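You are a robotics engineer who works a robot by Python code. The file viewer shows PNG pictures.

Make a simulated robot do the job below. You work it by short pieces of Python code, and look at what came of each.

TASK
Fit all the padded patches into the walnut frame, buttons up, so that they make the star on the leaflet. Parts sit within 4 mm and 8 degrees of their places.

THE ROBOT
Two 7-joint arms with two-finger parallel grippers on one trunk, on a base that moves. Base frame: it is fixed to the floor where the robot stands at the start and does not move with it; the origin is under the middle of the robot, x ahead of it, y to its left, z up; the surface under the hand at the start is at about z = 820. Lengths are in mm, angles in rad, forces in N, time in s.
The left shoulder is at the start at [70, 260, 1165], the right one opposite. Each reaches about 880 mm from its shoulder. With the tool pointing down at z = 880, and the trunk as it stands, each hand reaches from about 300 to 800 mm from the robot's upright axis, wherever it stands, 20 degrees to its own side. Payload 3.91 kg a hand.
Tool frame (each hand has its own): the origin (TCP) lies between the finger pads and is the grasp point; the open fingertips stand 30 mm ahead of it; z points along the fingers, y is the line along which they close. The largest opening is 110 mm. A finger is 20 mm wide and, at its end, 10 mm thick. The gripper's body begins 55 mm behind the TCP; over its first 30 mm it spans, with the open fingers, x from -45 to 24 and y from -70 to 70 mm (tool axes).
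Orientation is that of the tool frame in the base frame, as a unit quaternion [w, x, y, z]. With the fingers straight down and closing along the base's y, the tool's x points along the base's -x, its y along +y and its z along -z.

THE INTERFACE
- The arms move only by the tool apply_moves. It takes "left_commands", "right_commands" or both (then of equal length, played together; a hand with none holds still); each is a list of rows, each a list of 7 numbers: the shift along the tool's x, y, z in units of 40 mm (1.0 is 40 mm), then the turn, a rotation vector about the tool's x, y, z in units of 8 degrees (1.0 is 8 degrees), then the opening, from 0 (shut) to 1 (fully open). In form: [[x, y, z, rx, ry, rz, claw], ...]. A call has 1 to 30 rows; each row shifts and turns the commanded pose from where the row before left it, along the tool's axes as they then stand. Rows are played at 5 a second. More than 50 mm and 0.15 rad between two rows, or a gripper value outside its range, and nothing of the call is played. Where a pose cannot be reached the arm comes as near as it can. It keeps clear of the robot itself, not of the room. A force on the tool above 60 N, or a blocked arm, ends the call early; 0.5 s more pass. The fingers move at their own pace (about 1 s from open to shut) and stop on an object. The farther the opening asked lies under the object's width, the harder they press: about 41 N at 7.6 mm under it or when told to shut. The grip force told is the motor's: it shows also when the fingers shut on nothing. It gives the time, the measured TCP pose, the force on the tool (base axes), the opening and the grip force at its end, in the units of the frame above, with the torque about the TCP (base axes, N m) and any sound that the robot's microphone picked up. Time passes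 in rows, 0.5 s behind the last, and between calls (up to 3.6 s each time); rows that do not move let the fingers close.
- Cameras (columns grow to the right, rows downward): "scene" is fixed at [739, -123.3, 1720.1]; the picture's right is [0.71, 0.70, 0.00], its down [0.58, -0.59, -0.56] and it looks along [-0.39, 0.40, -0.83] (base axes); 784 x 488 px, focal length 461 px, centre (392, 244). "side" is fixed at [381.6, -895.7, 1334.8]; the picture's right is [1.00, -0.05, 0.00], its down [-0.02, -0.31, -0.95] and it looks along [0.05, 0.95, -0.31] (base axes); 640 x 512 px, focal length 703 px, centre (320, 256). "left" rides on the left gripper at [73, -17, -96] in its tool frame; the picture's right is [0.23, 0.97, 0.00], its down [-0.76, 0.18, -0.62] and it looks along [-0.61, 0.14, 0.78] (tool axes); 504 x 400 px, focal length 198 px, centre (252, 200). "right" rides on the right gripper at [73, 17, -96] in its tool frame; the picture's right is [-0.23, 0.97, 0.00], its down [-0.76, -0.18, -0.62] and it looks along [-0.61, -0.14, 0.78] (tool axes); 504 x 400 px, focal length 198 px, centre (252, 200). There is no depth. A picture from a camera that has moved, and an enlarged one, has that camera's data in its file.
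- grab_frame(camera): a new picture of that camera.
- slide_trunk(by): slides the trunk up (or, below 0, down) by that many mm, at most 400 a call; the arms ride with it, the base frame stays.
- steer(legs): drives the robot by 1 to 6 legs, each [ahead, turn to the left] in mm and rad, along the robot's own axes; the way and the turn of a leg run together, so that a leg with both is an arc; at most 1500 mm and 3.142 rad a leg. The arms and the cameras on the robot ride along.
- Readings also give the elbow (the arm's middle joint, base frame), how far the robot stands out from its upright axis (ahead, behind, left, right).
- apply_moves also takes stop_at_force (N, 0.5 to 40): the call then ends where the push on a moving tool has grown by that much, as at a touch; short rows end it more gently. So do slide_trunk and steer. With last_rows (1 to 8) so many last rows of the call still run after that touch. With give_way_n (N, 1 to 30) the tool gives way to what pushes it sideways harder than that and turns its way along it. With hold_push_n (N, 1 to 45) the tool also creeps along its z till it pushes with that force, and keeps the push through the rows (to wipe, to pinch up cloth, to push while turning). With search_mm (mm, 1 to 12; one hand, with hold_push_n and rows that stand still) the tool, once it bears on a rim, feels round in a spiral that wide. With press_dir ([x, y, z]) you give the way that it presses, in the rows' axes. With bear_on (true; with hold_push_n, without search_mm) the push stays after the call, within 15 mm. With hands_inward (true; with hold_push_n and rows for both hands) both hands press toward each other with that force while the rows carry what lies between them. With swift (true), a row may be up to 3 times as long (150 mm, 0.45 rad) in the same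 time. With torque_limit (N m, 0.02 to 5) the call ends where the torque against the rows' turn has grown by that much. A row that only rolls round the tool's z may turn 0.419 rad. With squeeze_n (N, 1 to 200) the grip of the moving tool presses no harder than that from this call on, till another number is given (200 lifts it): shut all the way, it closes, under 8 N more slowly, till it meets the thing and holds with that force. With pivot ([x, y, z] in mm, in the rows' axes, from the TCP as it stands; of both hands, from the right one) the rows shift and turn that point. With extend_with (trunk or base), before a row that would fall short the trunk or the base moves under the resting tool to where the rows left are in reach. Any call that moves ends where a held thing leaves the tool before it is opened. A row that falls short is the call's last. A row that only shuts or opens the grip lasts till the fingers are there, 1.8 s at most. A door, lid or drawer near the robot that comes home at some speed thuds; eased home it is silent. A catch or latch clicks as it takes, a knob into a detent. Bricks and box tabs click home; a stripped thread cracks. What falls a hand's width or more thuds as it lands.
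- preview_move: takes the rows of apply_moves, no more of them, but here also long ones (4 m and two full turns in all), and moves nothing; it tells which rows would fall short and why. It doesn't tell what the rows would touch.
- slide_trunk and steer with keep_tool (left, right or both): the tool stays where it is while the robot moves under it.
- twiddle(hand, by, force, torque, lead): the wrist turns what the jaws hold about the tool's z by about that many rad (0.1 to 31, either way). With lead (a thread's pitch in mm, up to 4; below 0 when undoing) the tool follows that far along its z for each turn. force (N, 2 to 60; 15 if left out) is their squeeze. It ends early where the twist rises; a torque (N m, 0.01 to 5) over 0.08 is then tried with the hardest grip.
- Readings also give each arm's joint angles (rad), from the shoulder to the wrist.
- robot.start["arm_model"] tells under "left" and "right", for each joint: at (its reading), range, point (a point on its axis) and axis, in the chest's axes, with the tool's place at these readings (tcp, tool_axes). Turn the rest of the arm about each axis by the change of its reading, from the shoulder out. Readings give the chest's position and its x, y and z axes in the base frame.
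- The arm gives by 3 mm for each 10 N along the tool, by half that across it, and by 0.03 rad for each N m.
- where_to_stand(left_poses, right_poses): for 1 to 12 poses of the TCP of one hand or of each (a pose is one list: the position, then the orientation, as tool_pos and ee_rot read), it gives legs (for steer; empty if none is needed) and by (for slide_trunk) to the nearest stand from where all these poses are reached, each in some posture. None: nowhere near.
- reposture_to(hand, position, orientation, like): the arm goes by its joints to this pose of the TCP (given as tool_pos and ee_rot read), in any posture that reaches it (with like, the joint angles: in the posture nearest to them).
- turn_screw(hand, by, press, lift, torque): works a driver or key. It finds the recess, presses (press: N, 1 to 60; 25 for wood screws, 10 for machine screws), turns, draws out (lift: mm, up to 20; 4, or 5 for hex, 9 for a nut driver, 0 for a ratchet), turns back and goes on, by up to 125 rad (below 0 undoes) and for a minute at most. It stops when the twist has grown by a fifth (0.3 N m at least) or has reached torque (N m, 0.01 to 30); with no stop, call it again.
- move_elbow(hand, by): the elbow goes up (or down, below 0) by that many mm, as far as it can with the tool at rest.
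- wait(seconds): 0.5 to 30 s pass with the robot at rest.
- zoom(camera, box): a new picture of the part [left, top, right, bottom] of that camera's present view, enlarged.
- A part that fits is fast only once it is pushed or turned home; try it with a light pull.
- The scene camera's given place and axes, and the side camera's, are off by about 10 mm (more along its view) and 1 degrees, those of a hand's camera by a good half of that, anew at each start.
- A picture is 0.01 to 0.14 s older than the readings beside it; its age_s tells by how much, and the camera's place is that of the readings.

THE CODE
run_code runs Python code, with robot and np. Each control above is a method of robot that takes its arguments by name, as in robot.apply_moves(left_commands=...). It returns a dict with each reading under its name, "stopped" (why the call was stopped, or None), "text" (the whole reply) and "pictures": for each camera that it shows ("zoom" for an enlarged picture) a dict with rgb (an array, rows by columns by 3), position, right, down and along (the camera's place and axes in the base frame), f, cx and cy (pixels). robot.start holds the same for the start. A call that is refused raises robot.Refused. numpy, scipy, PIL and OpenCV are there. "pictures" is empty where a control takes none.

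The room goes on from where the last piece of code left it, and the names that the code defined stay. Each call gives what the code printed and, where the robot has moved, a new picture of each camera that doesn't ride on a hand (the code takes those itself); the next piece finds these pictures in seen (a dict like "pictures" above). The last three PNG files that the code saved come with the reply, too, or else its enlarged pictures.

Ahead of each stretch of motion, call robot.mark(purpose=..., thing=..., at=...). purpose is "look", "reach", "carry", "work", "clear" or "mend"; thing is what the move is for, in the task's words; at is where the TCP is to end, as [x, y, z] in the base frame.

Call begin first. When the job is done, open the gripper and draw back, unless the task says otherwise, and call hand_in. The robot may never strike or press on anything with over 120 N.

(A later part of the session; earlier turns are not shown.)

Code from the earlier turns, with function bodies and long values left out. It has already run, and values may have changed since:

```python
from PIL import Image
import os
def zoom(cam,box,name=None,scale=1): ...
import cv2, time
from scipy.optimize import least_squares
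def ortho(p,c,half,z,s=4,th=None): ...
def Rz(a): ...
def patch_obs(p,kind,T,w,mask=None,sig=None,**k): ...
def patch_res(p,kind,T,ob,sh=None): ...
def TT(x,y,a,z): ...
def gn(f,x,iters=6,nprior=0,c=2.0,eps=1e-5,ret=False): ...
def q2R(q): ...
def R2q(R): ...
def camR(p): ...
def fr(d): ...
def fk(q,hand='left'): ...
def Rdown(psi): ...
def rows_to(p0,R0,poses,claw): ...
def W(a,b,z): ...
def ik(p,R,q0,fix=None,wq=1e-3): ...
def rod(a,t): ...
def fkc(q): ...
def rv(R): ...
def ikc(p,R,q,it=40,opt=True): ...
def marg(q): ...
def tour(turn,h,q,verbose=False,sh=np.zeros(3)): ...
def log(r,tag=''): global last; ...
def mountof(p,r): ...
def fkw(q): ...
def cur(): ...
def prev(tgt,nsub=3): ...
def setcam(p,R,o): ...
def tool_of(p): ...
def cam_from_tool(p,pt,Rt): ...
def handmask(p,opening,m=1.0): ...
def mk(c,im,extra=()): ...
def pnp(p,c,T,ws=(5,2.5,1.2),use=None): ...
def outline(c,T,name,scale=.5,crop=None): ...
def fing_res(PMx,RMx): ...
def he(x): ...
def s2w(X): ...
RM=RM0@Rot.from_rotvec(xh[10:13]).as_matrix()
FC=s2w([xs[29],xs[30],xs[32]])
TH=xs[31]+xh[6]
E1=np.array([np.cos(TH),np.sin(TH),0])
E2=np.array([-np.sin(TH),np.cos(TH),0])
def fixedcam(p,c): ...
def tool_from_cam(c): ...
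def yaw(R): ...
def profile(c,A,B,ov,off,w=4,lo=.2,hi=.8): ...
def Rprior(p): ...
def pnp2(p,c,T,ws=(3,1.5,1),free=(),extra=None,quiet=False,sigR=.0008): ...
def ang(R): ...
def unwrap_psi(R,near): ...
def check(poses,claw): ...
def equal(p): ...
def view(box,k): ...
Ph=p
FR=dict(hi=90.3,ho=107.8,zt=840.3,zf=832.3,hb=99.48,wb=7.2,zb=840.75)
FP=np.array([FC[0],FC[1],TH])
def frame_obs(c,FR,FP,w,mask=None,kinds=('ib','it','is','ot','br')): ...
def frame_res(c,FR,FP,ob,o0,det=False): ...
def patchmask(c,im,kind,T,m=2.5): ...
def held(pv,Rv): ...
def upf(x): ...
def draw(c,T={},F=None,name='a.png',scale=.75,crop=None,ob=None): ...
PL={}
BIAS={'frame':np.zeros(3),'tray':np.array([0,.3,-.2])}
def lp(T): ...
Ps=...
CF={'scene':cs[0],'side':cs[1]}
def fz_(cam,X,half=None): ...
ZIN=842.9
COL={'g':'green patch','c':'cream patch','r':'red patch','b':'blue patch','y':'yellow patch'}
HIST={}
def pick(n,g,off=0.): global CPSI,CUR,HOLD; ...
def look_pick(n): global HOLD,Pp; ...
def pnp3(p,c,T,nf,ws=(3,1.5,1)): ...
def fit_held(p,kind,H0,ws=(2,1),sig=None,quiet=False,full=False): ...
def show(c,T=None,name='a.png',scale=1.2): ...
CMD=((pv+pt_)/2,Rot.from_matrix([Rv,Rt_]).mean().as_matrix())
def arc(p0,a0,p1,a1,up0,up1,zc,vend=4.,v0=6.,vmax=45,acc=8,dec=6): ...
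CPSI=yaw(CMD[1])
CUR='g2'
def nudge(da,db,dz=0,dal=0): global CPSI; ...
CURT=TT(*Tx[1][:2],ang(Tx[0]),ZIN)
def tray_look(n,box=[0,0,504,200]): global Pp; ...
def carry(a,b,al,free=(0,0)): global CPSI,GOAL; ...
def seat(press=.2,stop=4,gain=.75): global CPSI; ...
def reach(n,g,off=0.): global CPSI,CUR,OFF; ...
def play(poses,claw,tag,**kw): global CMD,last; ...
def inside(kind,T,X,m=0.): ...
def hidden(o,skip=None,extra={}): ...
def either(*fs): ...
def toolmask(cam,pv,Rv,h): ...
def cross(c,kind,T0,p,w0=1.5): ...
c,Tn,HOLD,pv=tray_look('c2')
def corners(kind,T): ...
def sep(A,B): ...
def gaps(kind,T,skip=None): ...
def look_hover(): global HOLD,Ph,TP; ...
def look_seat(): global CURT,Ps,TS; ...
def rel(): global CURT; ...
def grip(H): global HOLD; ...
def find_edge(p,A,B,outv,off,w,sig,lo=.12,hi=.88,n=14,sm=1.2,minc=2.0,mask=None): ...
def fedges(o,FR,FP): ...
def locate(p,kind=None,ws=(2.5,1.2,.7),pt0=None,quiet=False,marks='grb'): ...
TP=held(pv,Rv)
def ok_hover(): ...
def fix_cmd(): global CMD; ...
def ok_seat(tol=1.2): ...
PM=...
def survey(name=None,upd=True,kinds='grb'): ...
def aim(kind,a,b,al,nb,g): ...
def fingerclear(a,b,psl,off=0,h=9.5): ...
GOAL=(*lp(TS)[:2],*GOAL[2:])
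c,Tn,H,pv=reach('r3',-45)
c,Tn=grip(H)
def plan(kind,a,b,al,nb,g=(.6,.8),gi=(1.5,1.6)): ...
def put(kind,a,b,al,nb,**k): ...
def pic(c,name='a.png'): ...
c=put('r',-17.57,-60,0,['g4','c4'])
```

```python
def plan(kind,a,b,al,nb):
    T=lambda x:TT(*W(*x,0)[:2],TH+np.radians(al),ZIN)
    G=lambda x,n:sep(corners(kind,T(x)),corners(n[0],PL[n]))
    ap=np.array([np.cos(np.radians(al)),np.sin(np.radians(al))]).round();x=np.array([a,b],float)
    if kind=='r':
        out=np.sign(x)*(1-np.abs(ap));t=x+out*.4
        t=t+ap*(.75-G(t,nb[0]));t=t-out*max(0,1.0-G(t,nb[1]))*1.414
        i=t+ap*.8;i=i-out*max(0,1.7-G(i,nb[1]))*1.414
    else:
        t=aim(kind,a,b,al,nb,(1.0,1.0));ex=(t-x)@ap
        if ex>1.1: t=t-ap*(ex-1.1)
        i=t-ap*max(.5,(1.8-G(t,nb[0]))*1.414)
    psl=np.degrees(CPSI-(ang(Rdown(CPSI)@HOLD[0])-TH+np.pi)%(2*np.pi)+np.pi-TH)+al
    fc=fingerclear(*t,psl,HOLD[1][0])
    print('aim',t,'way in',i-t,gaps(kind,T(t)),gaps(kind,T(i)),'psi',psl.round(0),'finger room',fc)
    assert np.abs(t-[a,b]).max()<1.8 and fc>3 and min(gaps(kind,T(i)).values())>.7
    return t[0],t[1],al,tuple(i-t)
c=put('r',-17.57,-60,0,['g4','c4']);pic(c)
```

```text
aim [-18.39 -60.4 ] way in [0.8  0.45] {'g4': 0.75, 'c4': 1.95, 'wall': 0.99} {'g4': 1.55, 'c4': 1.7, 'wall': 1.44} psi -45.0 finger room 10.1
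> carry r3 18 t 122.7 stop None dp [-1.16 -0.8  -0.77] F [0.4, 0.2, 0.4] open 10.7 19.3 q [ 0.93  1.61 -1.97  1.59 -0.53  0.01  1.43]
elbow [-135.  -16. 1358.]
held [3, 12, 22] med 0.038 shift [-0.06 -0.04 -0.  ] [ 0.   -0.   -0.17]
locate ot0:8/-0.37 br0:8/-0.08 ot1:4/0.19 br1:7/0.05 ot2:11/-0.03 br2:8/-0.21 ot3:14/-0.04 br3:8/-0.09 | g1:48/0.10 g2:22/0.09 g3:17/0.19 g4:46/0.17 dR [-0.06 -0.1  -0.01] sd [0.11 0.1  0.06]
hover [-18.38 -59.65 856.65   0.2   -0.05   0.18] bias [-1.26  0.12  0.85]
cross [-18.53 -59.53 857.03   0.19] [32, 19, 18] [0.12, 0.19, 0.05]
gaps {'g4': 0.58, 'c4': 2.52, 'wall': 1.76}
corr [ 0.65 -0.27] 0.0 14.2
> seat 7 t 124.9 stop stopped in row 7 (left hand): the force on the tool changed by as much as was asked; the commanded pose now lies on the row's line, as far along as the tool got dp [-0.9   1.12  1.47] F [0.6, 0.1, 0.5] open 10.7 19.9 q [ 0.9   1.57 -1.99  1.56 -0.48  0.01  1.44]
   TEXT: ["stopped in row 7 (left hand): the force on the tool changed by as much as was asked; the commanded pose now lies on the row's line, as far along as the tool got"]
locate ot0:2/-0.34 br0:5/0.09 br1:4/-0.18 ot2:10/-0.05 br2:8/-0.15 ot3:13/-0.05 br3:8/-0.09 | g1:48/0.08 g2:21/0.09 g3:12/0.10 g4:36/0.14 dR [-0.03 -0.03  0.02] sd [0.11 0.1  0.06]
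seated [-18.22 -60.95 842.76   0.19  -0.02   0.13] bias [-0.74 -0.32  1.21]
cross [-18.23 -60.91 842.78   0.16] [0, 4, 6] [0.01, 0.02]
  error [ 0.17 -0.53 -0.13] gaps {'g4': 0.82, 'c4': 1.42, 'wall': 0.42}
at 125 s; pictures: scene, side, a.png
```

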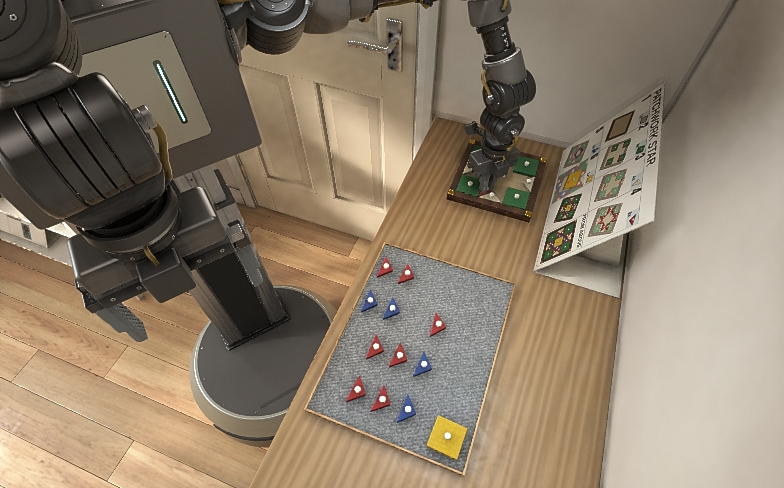

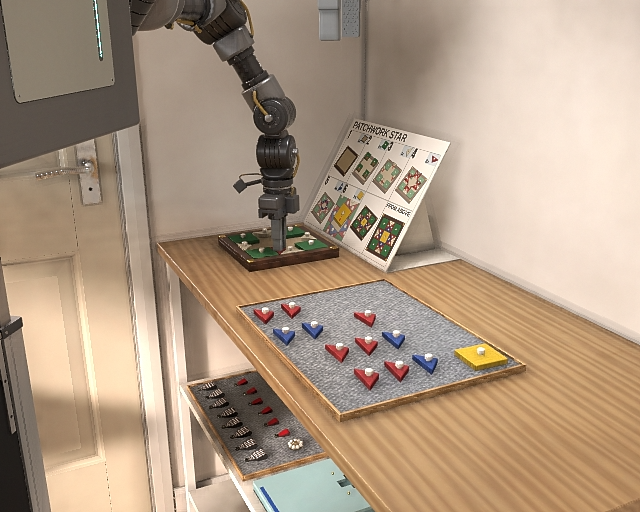

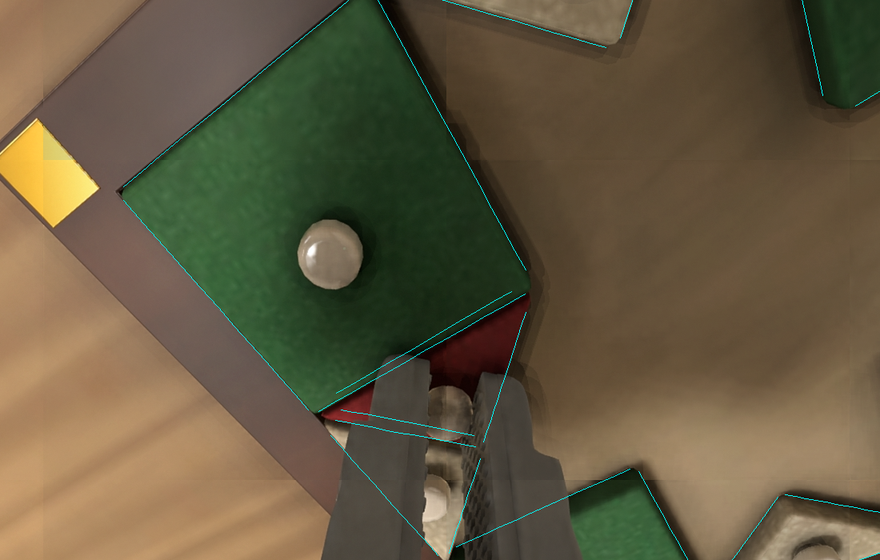

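```python
def fix_cmd():
    global CMD
    if last['stopped'] is not None and not HIST[CUR].get('fixed'):
        dz=HIST[CUR]['sb'][2]-.25;CMD=(CMD[0]+[0,0,max(dz,0)],CMD[1]);print('cmd z +',dz.round(2));HIST[CUR]['fixed']=1
def put(kind,a,b,al,nb,**k):
    c=carry(*plan(kind,a,b,al,nb,**k))
    if ok_hover(): c=seat(press=0.,stop=5)
    else: print('NOT LOWERED')
    return c
def cycle(n,g,a,b,al,nb,off=0.):
    assert ok_seat()
    rel()
    c,Tn,H,pv=reach(n,g,off)
    c,Tn=grip(H)
    return put(n[0],a,b,al,nb)
BIAS['tray']=np.array([-.1,.1,1.6])
c=cycle('r4',-55,17.57,60,-180,['g1','c1']);pic(c)
```

```text
cmd z + 0.96
> let go 1 t 125.5 stop None dp [-0.9   1.32  0.41] F [0.2, 0.1, 1.1] open 18.9 0.0 q [ 0.9   1.57 -1.99  1.56 -0.48  0.01  1.44]
> reach r4 17 t 129.3 stop None dp [ 0.37 -1.07  0.53] F [-0.6, -0.9, 0.0] open 25.3 0.1 q [ 1.11  0.84 -1.75  1.65 -1.06 -0.34  2.1 ]
pnp med 0.041 dR [-0.01 -0.02  0.  ] {'b2': 26, 'r4': 50, 'r5': 36, 'r6': 24}
  bias [ 0.7  -0.13  1.66] moved [0.07 0.2  0.  ] 0.05 in hand [ 0.81  0.1  31.96]
> grip 1 t 130.5 stop None dp [ 0.07 -1.07  0.43] F [-0.2, -0.2, 0.8] open 10.0 19.4 q [ 1.11  0.84 -1.75  1.65 -1.06 -0.34  2.1 ]
pnp med 0.027 dR [-0.01 -0.02  0.02] {'b2': 26, 'r4': 31, 'r5': 36, 'r6': 24}
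  bias [0.5  0.07 1.74] moved [-0.16  0.57  0.  ] 1.1 in hand [ 0.89  0.26 32.04]
aim [18.18 60.31] way in [-0.8  -1.79] {'g1': 0.75, 'c1': 1.0, 'wall': 1.08} {'g1': 1.56, 'c1': 1.7, 'wall': 2.87} psi -236.0 finger room 7.6
> carry r4 30 t 136.9 stop None dp [-0.44 -0.82  0.76] F [-0.2, 0.8, -0.1] open 10.0 20.5 q [ 0.79  1.55 -2.04  1.14 -0.35  0.4  -2.02]
elbow [-125.  -23. 1338.]
held [15, 19] med 0.03 shift [-0.16 -0.07 -0.  ] [-0.    0.    0.06]
locate ot0:11/-0.17 br0:8/-0.08 ot1:12/0.10 br1:8/-0.05 ot2:18/-0.01 | g1:46/0.08 g2:27/0.19 g3:14/0.08 g4:36/0.14 r3:36/0.07 dR [-0.04  0.    0.04] sd [0.11 0.1  0.06]
hover [  17.78   58.83  856.13 -179.81    0.03    0.35] bias [-0.02  0.46  0.32]
cross [  17.89   58.83  856.43 -179.82] [22, 25, 18] [0.03, 0.04, 0.03]
gaps {'g1': 1.19, 'c1': 1.83, 'wall': 2.52}
corr [-0.34 -0.23] 0.0 13.4
> seat 7 t 138.8 stop None dp [-1.16  0.17  0.64] F [-0.4, 0.1, -0.4] open 10.0 20.3 q [ 0.75  1.51 -2.06  1.09 -0.28  0.42 -1.98]
locate ot0:11/-0.16 br0:8/-0.07 ot1:12/0.13 br1:8/-0.03 ot2:17/-0.03 | g1:36/0.12 g2:23/0.21 g3:12/0.11 g4:23/0.14 r3:35/0.03 dR [-0.04  0.08  0.09] sd [0.11 0.09 0.06]
seated [  17.68   60.57  842.89 -179.77    0.09    0.27] bias [-0.57  0.37  0.46]
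cross [  17.49   60.77  843.21 -179.72] [22, 25, 8] [0.04, 0.06, 0.04]
  error [-0.59  0.36  0.15] gaps {'g1': 1.42, 'c1': 0.34, 'wall': 0.67}
at 139 s; pictures: scene, side, a.png
```

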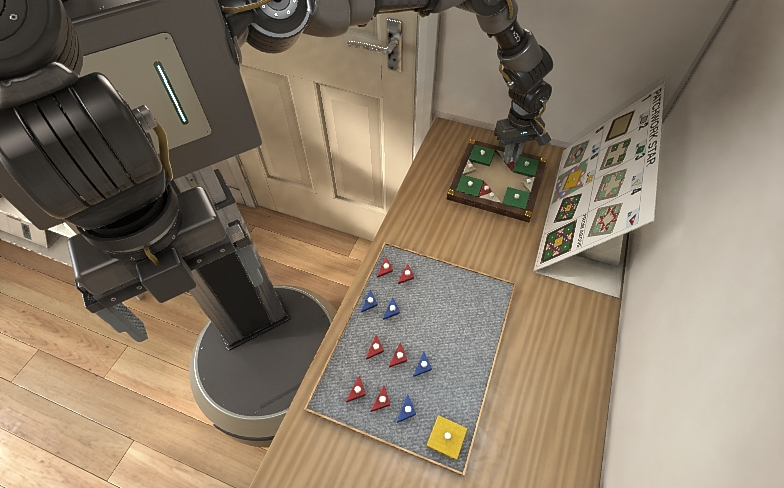

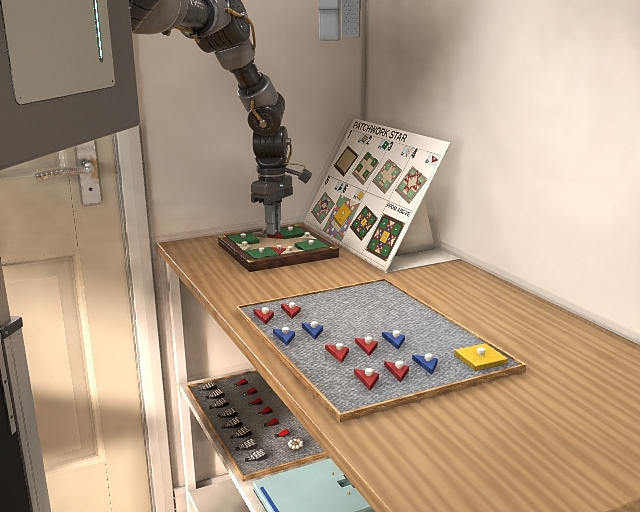

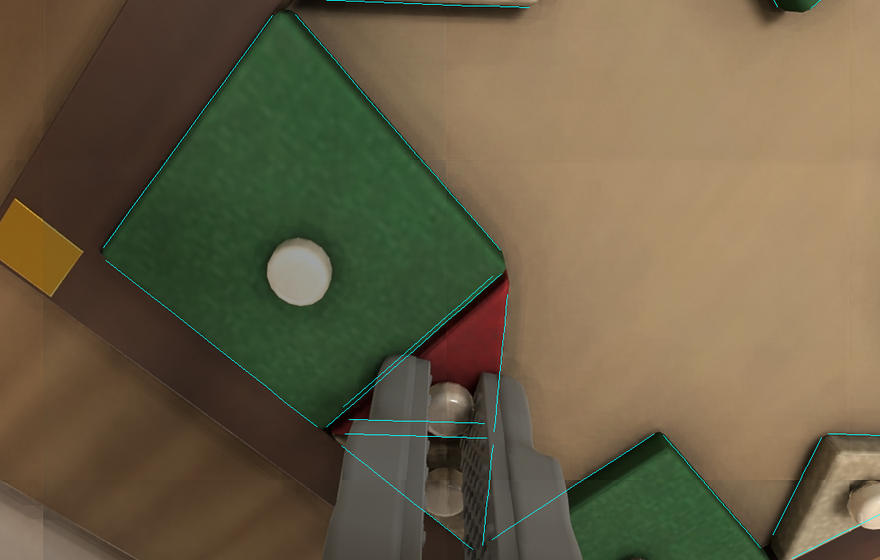

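```python
BIAS['frame']=np.array([-.45,0,.5])
c=cycle('r5',-225,60,-17.57,90,['g3','c3']);pic(c,'b.png')
c=cycle('r7',-150,-17.57,60,0,['g2','c1']);pic(c)
```

```text
> ease, let go 3 t 139.7 stop None dp [-0.57 -1.35 -1.66] F [-0.1, -0.5, 0.9] open 19.4 0.1 q [ 0.75  1.51 -2.06  1.09 -0.29  0.42 -1.98]
> reach r5 22 t 144.6 stop None dp [ 0.85 -0.97  0.83] F [-0.1, 0.6, 0.2] open 26.5 0.1 q [ 1.11  0.56 -1.78  1.76 -1.18 -0.46 -0.53]
pnp med 0.045 dR [ 0.01 -0.08  0.11] {'r5': 46, 'r6': 36, 'b3': 21, 'r7': 36, 'r8': 19}
  bias [0.63 0.37 1.37] moved [-0.02  0.02  0.  ] 0.15 in hand [-0.6   0.44 31.67]
> grip 1 t 146.0 stop None dp [ 0.85 -0.57  1.33] F [-0.9, 0.9, 1.2] open 10.6 20.4 q [ 1.11  0.56 -1.78  1.76 -1.19 -0.46 -0.52]
pnp med 0.031 dR [ 0.01 -0.01 -0.02] {'r5': 34, 'r6': 36, 'b3': 21, 'r7': 36, 'r8': 19}
  bias [0.58 1.09 1.7 ] moved [0.48 0.81 0.  ] 0.31 in hand [-0.08  0.15 32.  ]
aim [ 60.31 -17.93] way in [-1.79  0.8 ] {'g3': 0.75, 'c3': 1.0, 'wall': 1.08} {'g3': 1.56, 'c3': 1.7, 'wall': 2.87} psi -135.0 finger room 9.0
> carry r5 22 t 150.9 stop None dp [-0.91  0.39 -1.1 ] F [-0.3, 0.3, 0.3] open 10.6 19.8 q [ 0.78  1.5  -1.75  1.19 -0.62  0.27 -0.3 ]
elbow [-108.  -38. 1326.]
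held [30, 6] med 0.016 shift [-0.01 -0.05 -0.  ] [-0.   -0.   -0.02]
locate ot0:22/-0.09 br0:8/-0.11 ot1:15/0.09 br1:4/-0.03 ot2:5/-0.04 br2:2/-0.60 ot3:4/-0.20 br3:8/-0.15 | g1:31/0.07 g2:48/0.07 g3:4/0.04 g4:7/0.10 r3:5/0.09 r4:24/0.29 dR [-0.02  0.03 -0.03] sd [0.1  0.12 0.06]
hover [ 58.53 -16.43 856.38  89.84   0.22  -0.02] bias [-0.61  0.71  0.48]
cross [ 58.53 -16.57 856.17  89.8 ] [26, 25, 19] [0.1, 0.03, 0.02]
gaps {'g3': 2.11, 'c3': 1.22, 'wall': 2.89}
corr [-0.01 -0.47] 0.0 13.4
> seat 7 t 152.6 stop None dp [-1.05  1.17 -0.33] F [-0.9, 0.3, 1.0] open 10.6 20.1 q [ 0.85  1.46 -1.88  1.15 -0.57  0.29 -0.27]
locate ot0:23/-0.10 br0:8/-0.09 ot1:10/0.12 ot2:2/0.68 ot3:3/-0.22 br3:8/-0.12 | g1:31/0.04 g2:47/0.08 g3:3/0.06 r4:24/0.26 dR [ 0.01 -0.02 -0.02] sd [0.1  0.12 0.06]
seated [ 60.81 -17.7  843.21  89.88   0.15   0.05] bias [-0.2   0.95  0.68]
cross [ 60.8  -17.86 842.88  89.88] [10, 9, 3] [0.23, 0.16, 0.13]
  error [0.5  0.15 0.14] gaps {'g3': 0.84, 'c3': 0.52, 'wall': 0.61}
> let go 1 t 153.1 stop None dp [-1.15  1.47 -0.63] F [1.1, -0.2, -0.1] open 18.6 0.2 q [ 0.85  1.46 -1.88  1.15 -0.57  0.29 -0.26]
> reach r7 22 t 158.0 stop None dp [ 2.19 -0.48  2.13] F [-0.2, -0.1, 0.2] open 25.7 0.0 q [ 1.17  0.33 -1.79  1.49 -1.19 -0.35  0.68]
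pnp med 0.023 dR [ 0.01 -0.    0.02] {'r6': 14, 'r7': 37, 'r8': 36, 'b4': 36}
  bias [0.98 1.   1.61] moved [ 0.13 -0.17  0.  ] 0.13 in hand [-1.48  0.06 31.91]
> grip 1 t 159.2 stop None dp [-0.91 -1.18  1.33] F [-0.9, -0.7, 0.6] open 10.6 19.5 q [ 1.17  0.33 -1.79  1.49 -1.19 -0.35  0.68]
pnp med 0.017 dR [ 0.01 -0.    0.01] {'r6': 14, 'r7': 31, 'r8': 36, 'b4': 34}
  bias [0.14 0.83 1.44] moved [-0.12  0.08  0.  ] 0.14 in hand [-0.73  0.18 31.73]
aim [-18.27  60.4 ] way in [ 0.8  -1.32] {'g2': 0.75, 'c1': 1.33, 'r4': 1.72, 'wall': 0.99} {'g2': 1.55, 'c1': 1.7, 'r4': 1.98, 'wall': 2.31} psi -150.0 finger room 8.0
> carry r7 26 t 164.9 stop None dp [-0.75 -0.93  0.47] F [-0.5, 0.2, -1.0] open 10.6 19.7 q [ 0.82  1.62 -2.11  1.28 -0.29  0.31 -0.51]
elbow [-142.  -11. 1355.]
held [30, 7] med 0.029 shift [-0.05 -0.04 -0.  ] [-0.    0.    0.16]
locate ot0:24/-0.05 br0:8/-0.05 br1:8/-0.01 ot2:4/0.03 br2:8/-0.09 ot3:14/-0.11 br3:8/-0.08 | g1:36/0.06 g2:8/0.18 g3:36/0.04 r3:36/0.08 r4:34/0.24 r5:21/0.23 dR [-0.03 -0.03  0.01] sd [0.1  0.11 0.06]
hover [-16.71  58.78 856.83  -0.22  -0.29   0.02] bias [0.28 0.02 0.93]
cross [-16.64  58.53 856.6   -0.19] [32, 24, 19] [0.08, 0.03, 0.04]
gaps {'g2': 2.23, 'c1': 1.34, 'r4': 1.77, 'wall': 2.69}
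corr [-0.59  0.32] 0.0 13.8
> seat 7 t 166.9 stop None dp [-1.43 -0.7   0.48] F [0.8, 0.5, 0.7] open 10.6 19.2 q [ 0.79  1.58 -2.15  1.24 -0.22  0.32 -0.46]
locate ot0:24/-0.04 br0:8/-0.03 br1:8/-0.10 br2:8/-0.09 ot3:11/-0.13 br3:8/-0.10 | g1:35/0.05 g2:5/0.24 g3:36/0.09 r3:22/0.10 r4:24/0.29 r5:21/0.23 dR [-0.05 -0.    0.03] sd [0.1  0.1  0.06]
seated [-18.34  60.78 842.95  -0.18  -0.27  -0.1 ] bias [-0.07  0.19  0.87]
cross [-18.34  60.8  842.82  -0.13] [16, 23, 3] [0.08, 0.07, 0.1]
  error [-0.08  0.39 -0.01] gaps {'g2': 0.59, 'c1': 1.03, 'r4': 2.01, 'wall': 0.56}
at 167 s; pictures: scene, side, b.png, a.png
```

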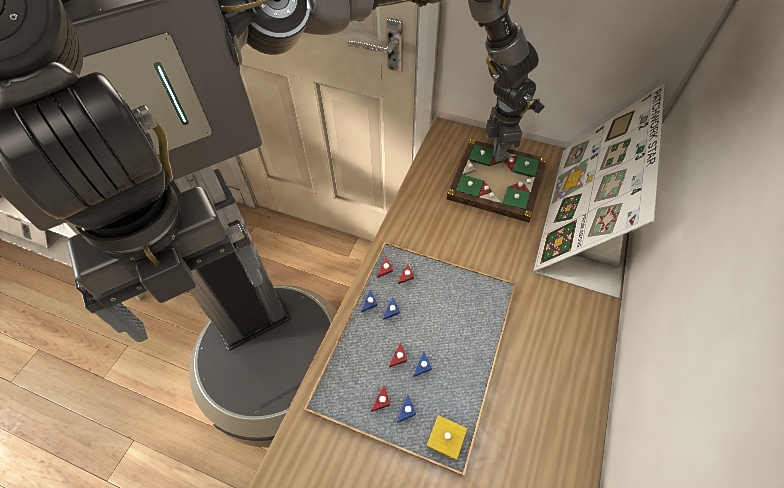

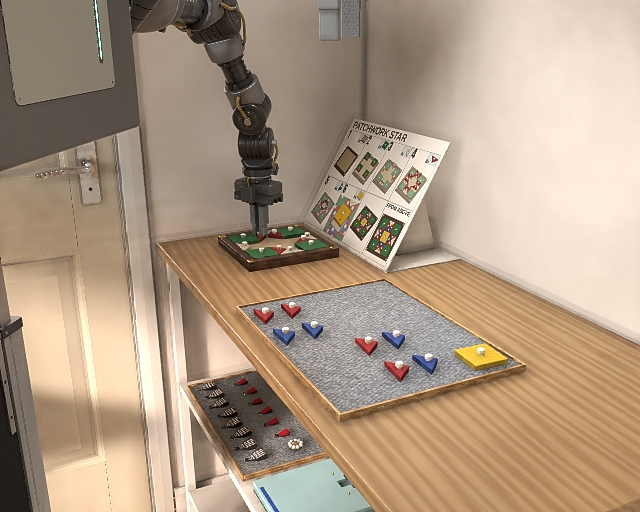

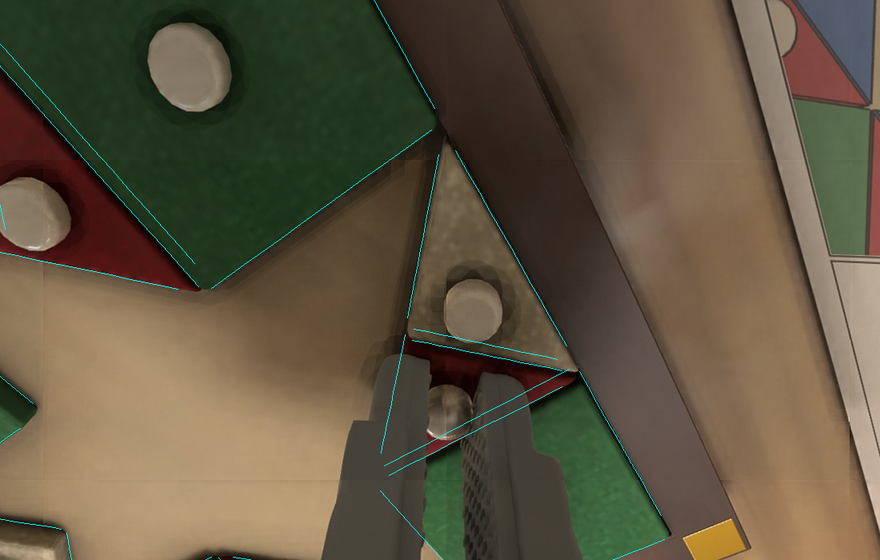

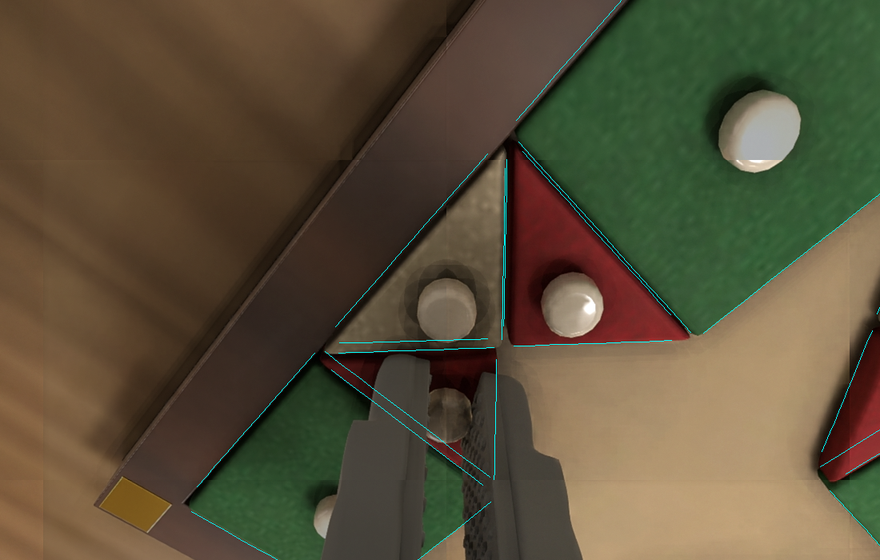

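```python
def refine(c,p,kind=None):
    im=handmask(p,p['rd']['left_opening'],2)
    if kind: im=patchmask(c,im,kind,held(*tool_from_cam(c)),2.5)
    o=np.array(c['position']);m0=mk(c,im);out=[]
    ex={CUR:held(*tool_from_cam(c))} if kind else {}
    for n,T0 in list(PL.items()):
        if n[0]=='c' or np.linalg.norm(T0[1]-o)>215: continue
        ob=patch_obs(c,n[0],T0,.9,mask=either(m0,hidden(o,skip=n,extra=ex)),n=12)
        if sum(len(e[2]) for e in ob)<8: continue
        Tn=lambda d:(Rz(d[2])@T0[0],T0[1]+[d[0],d[1],0])
        d=gn(lambda d:np.r_[patch_res(c,n[0],Tn(d),ob)/.7,d/[.2,.2,.005]],np.zeros(3),3,nprior=3,c=1);PL[n]=Tn(d)
        if np.abs(d[:2]).max()>.12 or abs(d[2])>.003: out.append('%s %s'%(n,np.r_[d[:2]@np.array([E1[:2],E2[:2]]).T,np.degrees(d[2])]))
    print('refined',out)
def put(kind,a,b,al,nb,**k):
    c=carry(*plan(kind,a,b,al,nb,**k))
    refine(c,Ph,kind)
    if ok_hover(): c=seat(press=0.,stop=5)
    else: print('NOT LOWERED')
    return c
refine(c,Ps,'r')
BIAS['tray']=np.array([.3,.4,1.6]);BIAS['frame']=np.array([-.3,.2,.6])
c=cycle('r6',-125,60,17.57,-90,['g1','c3']);pic(c,'b.png')
c=cycle('r8',-150,-60,-17.57,90,['g4','c2']);pic(c)
```

```text
refined ['r4 [ 0.23 -0.02 -0.02]']
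> let go 1 t 167.4 stop None dp [-1.23 -0.5   0.28] F [0.2, -1.0, 1.1] open 18.5 0.0 q [ 0.79  1.58 -2.14  1.24 -0.23  0.33 -0.46]
> reach r6 21 t 172.0 stop None dp [-0.85  0.63  0.23] F [-0.7, 0.7, 3.3] open 25.4 0.5 q [ 1.13  0.6  -1.74  1.63 -1.16 -0.39  0.95]
pnp med 0.023 dR [ 0.   -0.01  0.03] {'b1': 30, 'b2': 35, 'r6': 52, 'b3': 36, 'y1': 16}
  bias [-0.06  1.24  1.41] moved [0.02 0.04 0.  ] 0.1 in hand [-0.55  0.54 31.71]
> grip 1 t 173.2 stop None dp [ 0.75 -1.17  1.23] F [0.3, 1.5, 1.2] open 10.5 21.5 q [ 1.13  0.6  -1.74  1.63 -1.16 -0.39  0.96]
pnp med 0.02 dR [-0.01  0.01  0.06] {'b1': 30, 'b2': 35, 'r6': 36, 'b3': 36, 'y1': 16}
  bias [0.29 0.4  1.54] moved [-0.   -0.74  0.  ] -0.07 in hand [-0.7   0.15 31.84]
aim [60.4  18.21] way in [-1.67 -0.8 ] {'g1': 0.75, 'c3': 1.09, 'r4': 1.24, 'r5': 1.73, 'wall': 0.99} {'g1': 1.55, 'c3': 1.71, 'r4': 2.04, 'r5': 2.34, 'wall': 2.66} psi -215.0 finger room 7.8
> carry r6 22 t 178.1 stop None dp [-1.11  0.39 -0.64] F [0.1, 0.1, -0.5] open 10.6 21.9 q [ 0.87  1.48 -1.95  1.08 -0.53  0.37 -1.69]
elbow [-105.  -41. 1325.]
held [4, 30, 7] med 0.02 shift [-0.37 -0.17  0.  ] [0.   0.   5.44]
locate br0:16/-0.06 ot1:13/0.09 br1:8/-0.03 ot2:3/-0.31 br2:8/-0.14 ot3:28/-0.03 br3:15/0.07 | g1:15/0.18 g3:24/0.01 g4:34/0.25 r3:21/0.16 r5:24/0.08 dR [-0.03  0.06 -0.04] sd [0.11 0.09 0.05]
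hover [ 58.7   17.79 855.72 -95.17  -0.2    0.01] bias [-0.23  0.37 -0.07]
cross [ 58.77  17.78 855.67 -95.22] [34, 28, 19] [0.2, 0.04, 0.07]
gaps {'g1': -1.37, 'c3': -0.58, 'r4': 0.6, 'r5': 3.6, 'wall': 1.69}
refined []
NOT LOWERED
Traceback (most recent call last):
  File "code54", line 24, in <module>
    c=cycle('r8',-150,-60,-17.57,90,['g4','c2']);pic(c)
  File "code52", line 12, in cycle
    assert ok_seat()
           ~~~~~~~^^
AssertionError
at 178 s; pictures: scene, side, b.png
```

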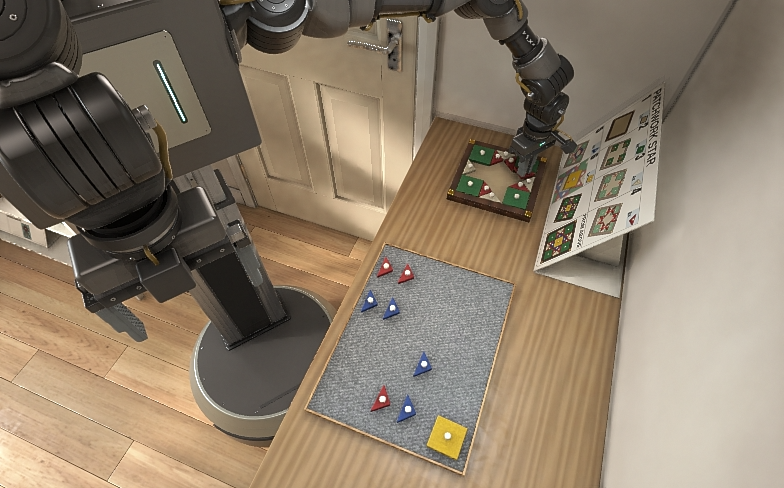

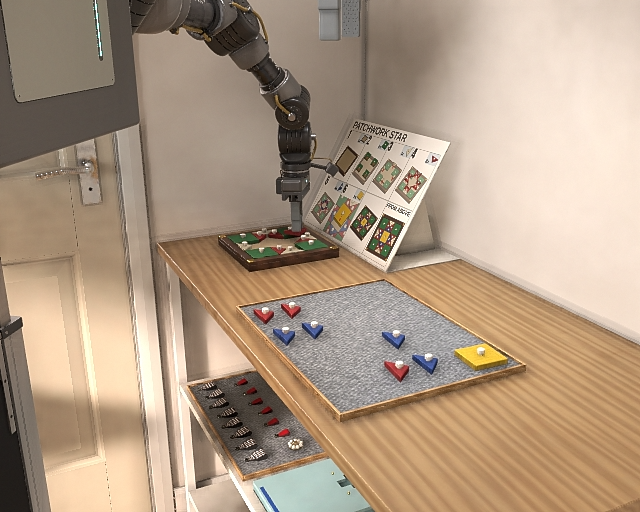

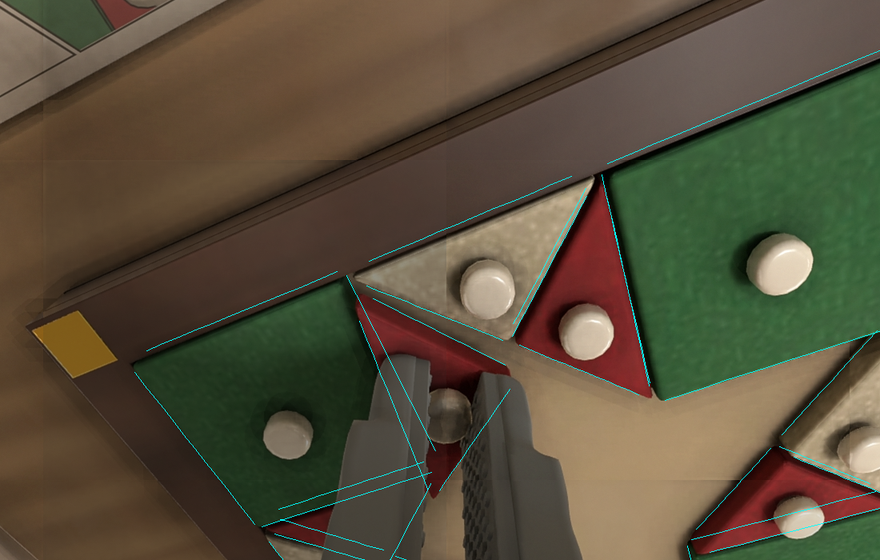

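```python
p=view([126,100,378,300],4)
H=fit_held(p,'r',HOLD,ws=(1,.6));Hf=fit_held(p,'r',HOLD,ws=(1,.6),full=True)
draw(setcam(p,RM,PM),{'r':H},None,'a.png',1.8,crop=(300,100,750,500))
zoom('side',[262,205,342,265],'b',1.6)
print(last['left_opening'],last['left_gripper_force'])
```

```text
held [4, 30, 7] med 0.019 shift [-0.01  0.01  0.  ] [0.   0.   0.02]
held [5, 30, 7] med 0.013 shift [ 0.12 -0.03 -0.02] [ 1.11 -1.11  0.25]
10.6 21.9
at 178 s; pictures: a.png, b.png
```

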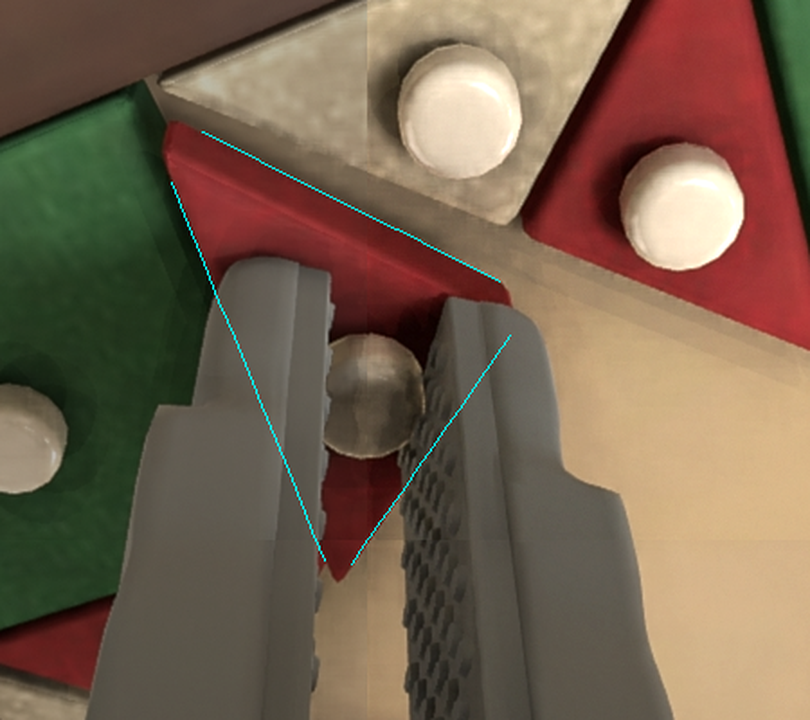

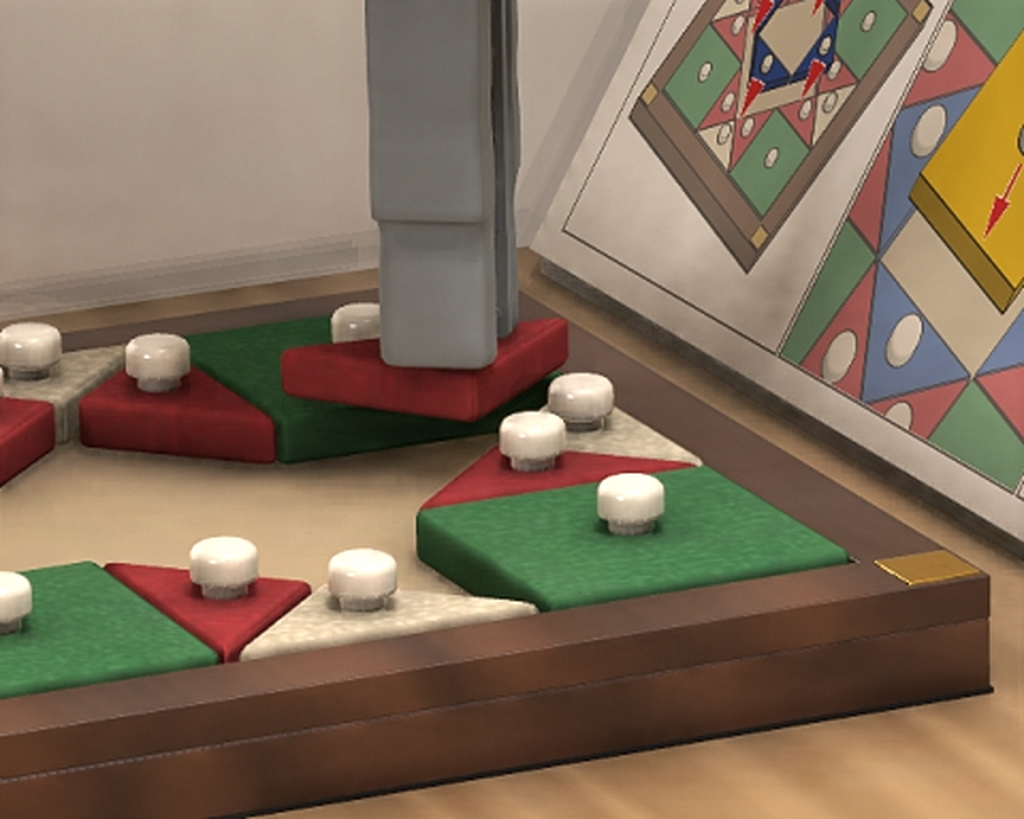

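```python
def square_up():
    global CPSI
    a,b,al,free=GOAL;da=(TH+np.radians(al)-ang(TP[0])+np.pi)%(2*np.pi)-np.pi
    e=(W(a+free[0],b+free[1],ZIN+13)-TP[1])*.8;hv=HOLD[1];base=CMD[0]+CMD[1]@hv
    poses=[(base+e*s-Rz(da*s)@CMD[1]@hv,Rz(da*s)@CMD[1]) for s in(.6,1)]
    robot.mark(purpose='mend',thing=COL[CUR[0]],at=poses[-1][0].round(1).tolist())
    play(poses,0,'square up');CPSI+=da;HIST[CUR]['H']=HOLD
    c=look_hover()
    robot.mark(purpose='carry',thing=COL[CUR[0]],at=(CMD[0]-[0,0,13]).round(1).tolist())
    return c
c=square_up()
if ok_hover(): c=seat(press=0.,stop=5)
pic(c);os.remove('b.png')
```

```text
> square up 2 t 178.9 stop None dp [ 0.76  0.27 -0.7 ] F [-0.4, 0.2, -0.7] open 10.6 21.7 q [ 0.86  1.48 -1.94  1.08 -0.54  0.37 -1.61]
held [4, 30, 7] med 0.016 shift [-0.01  0.01  0.  ] [0.   0.   0.04]
locate br0:16/-0.09 ot1:14/0.08 br1:8/-0.03 br2:7/-0.15 ot3:29/-0.04 br3:15/0.07 | g1:16/0.12 g3:24/0.03 g4:23/0.22 r3:20/0.08 r4:5/0.47 r5:24/0.06 dR [ 0.    0.02 -0.01] sd [0.12 0.09 0.05]
hover [ 58.74  17.02 855.86 -90.36  -0.17   0.02] bias [ 0.01 -0.03 -0.1 ]
cross [ 58.66  17.07 855.75 -90.43] [35, 30, 19] [0.12, 0.11, 0.03]
gaps {'g1': 1.65, 'c3': 1.3, 'r4': 2.23, 'r5': 2.21, 'wall': 2.61}
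corr [0.02 0.27] 0.36 12.9
> seat 7 t 180.6 stop None dp [ 0.81 -0.18 -0.09] F [0.1, 0.1, 0.0] open 10.6 21.4 q [ 0.82  1.44 -1.94  1.03 -0.49  0.4  -1.58]
locate br0:16/-0.10 ot1:11/0.04 br1:8/-0.03 ot3:29/-0.01 br3:8/-0.07 | g1:16/0.13 g3:24/0.06 g4:18/0.19 r3:20/0.10 r5:24/0.06 dR [-0.06  0.05 -0.  ] sd [0.12 0.09 0.05]
seated [ 60.92  18.01 843.43 -89.87  -0.18   0.1 ] bias [0.49 0.12 0.38]
cross [ 61.15  18.04 843.54 -90.08] [18, 12, 3] [0.12, 0.02, 0.09]
  error [ 0.63 -0.19  0.59] gaps {'g1': 0.92, 'c3': 0.57, 'r4': 1.66, 'r5': 1.6, 'wall': 0.38}
at 181 s; pictures: scene, side, a.png
```

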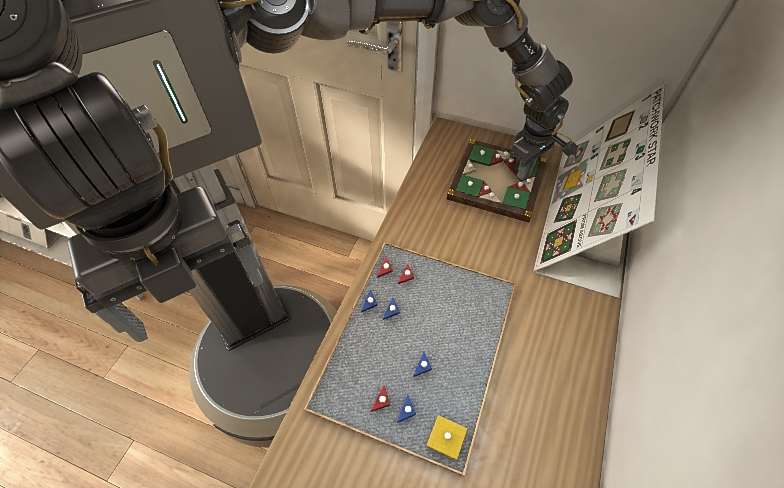

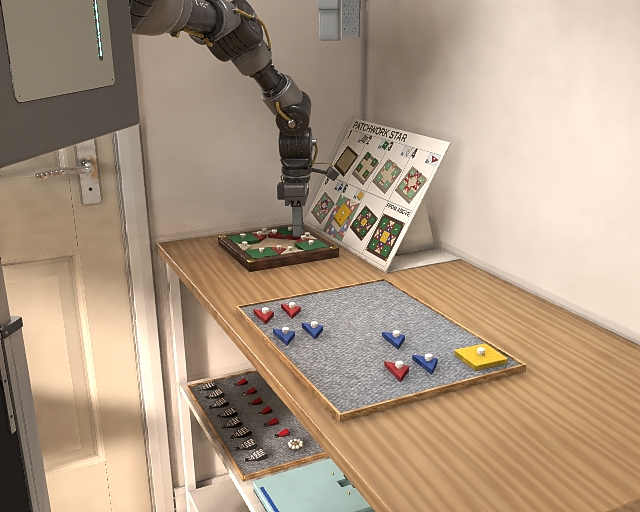

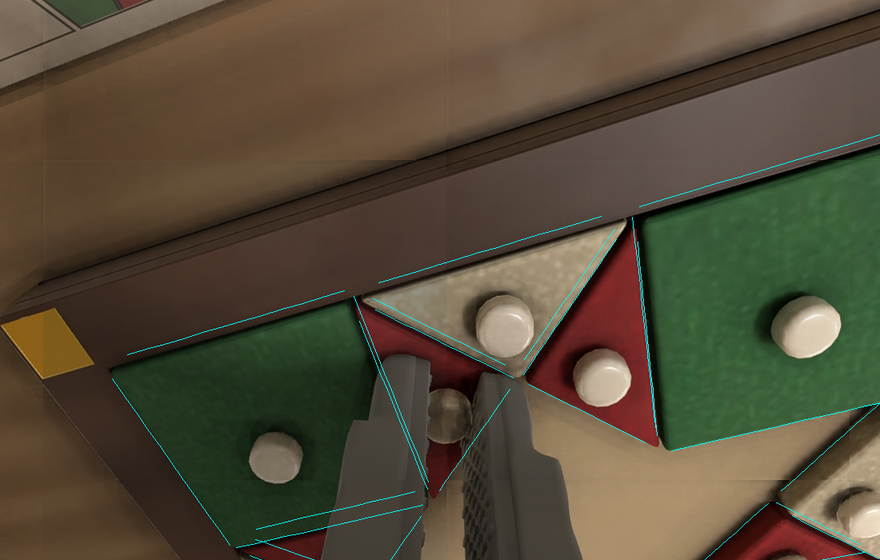

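```python
def rel():
    global CURT
    robot.mark(purpose='clear',thing=COL[CUR[0]],at=CMD[0].round(1).tolist())
    e=(W(GOAL[0],GOAL[1],ZIN)-TS[1]);d=np.zeros(3);fv=GOAL[3][0]*E1+GOAL[3][1]*E2
    short=-(e@fv)/max(np.linalg.norm(fv),1e-6)
    if np.linalg.norm(e[:2])>.95 or short>.6: d[:2]=e[:2]*.75
    if e[2]<-.8: d[2]=e[2]+.3
    if np.any(d):
        play([(CMD[0]+d,CMD[1])]*3,[0,0,19/110],'ease, let go');CURT=(CURT[0],CURT[1]+d*[1,1,0])
    else: play([CMD],[19/110],'let go')
    PL[CUR]=CURT
def cycle(n,g,a,b,al,nb,off=0.):
    assert HIST[CUR].get('sb') is not None and ok_seat()
    rel()
    c,Tn,H,pv=reach(n,g,off)
    c,Tn=grip(H)
    return put(n[0],a,b,al,nb)
BIAS['tray']=np.array([.3,.5,1.4])
c=cycle('r8',-150,-60,-17.57,90,['g4','c2']);pic(c,'b.png')
BIAS['tray']=np.array([-.3,.2,1.2])
c=cycle('r1',-55,-60,17.57,-90,['g2','c2']);pic(c)
```

```text
> let go 1 t 181.2 stop None dp [ 1.11  0.12 -0.49] F [-0.5, -0.5, 0.5] open 18.4 0.0 q [ 0.82  1.44 -1.94  1.03 -0.49  0.4  -1.57]
> reach r8 23 t 186.2 stop None dp [0.96 0.29 1.13] F [1.0, 0.7, -0.6] open 25.6 0.1 q [ 1.16  0.36 -1.72  1.33 -1.19 -0.3   0.46]
pnp med 0.016 dR [0. 0. 0.] {'b3': 15, 'r8': 40, 'b4': 36, 'y1': 19}
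  bias [1.13 1.11 1.74] moved [ 0.08 -0.15  0.  ] 0.07 in hand [-1.02  0.05 32.24]
> grip 1 t 187.4 stop None dp [0.46 0.39 1.43] F [-0.1, 0.5, 0.5] open 10.7 20.6 q [ 1.16  0.36 -1.72  1.34 -1.19 -0.3   0.46]
pnp med 0.02 dR [ 0.   -0.    0.01] {'b3': 15, 'r8': 34, 'b4': 36, 'y1': 19}
  bias [0.52 1.04 2.11] moved [-0.4  -0.13  0.  ] 0.02 in hand [-0.85  0.11 32.61]
aim [-60.4  -18.51] way in [1.68 0.8 ] {'g4': 0.75, 'c2': 1.08, 'r3': 1.43, 'wall': 0.99} {'g4': 1.55, 'c2': 1.7, 'r3': 2.23, 'wall': 2.67} psi -60.0 finger room 7.5
> carry r8 23 t 192.5 stop None dp [ 0.94  0.21 -0.61] F [0.9, -0.9, 0.0] open 10.7 19.6 q [ 0.77  1.68 -1.98  1.62 -0.36  0.03  1.13]
elbow [-146.   -5. 1373.]
held [30, 7] med 0.02 shift [ 0.01 -0.04 -0.  ] [ 0. -0.  0.]
locate br0:8/-0.09 ot1:21/0.01 br1:8/-0.07 br2:8/-0.11 ot3:4/-0.18 br3:8/-0.16 | g1:36/0.07 g2:36/0.06 g4:8/0.24 r4:21/0.09 r5:36/0.16 r7:24/0.26 r6:32/0.16 dR [-0.03 -0.08 -0.05] sd [0.1  0.12 0.06]
hover [-57.9  -17.96 855.85  89.92  -0.09   0.07] bias [0.54 0.47 0.05]
cross [-58.13 -17.54 856.84  89.88] [24, 24, 19] [0.44, 0.05, 0.04]
gaps {'g4': 1.34, 'c2': 2.47, 'r3': 1.93, 'wall': 3.47}
refined ['r7 [-0.17  0.1  -0.02]']
NOT LOWERED
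Traceback (most recent call last):
  File "code57", line 22, in <module>
    c=cycle('r1',-55,-60,17.57,-90,['g2','c2']);pic(c)
  File "code57", line 14, in cycle
    assert HIST[CUR].get('sb') is not None and ok_seat()
           ^^^^^^^^^^^^^^^^^^^^^^^^^^^^^^^^^^^^^^^^^^^^^
AssertionError
at 193 s; pictures: scene, side, b.png
```

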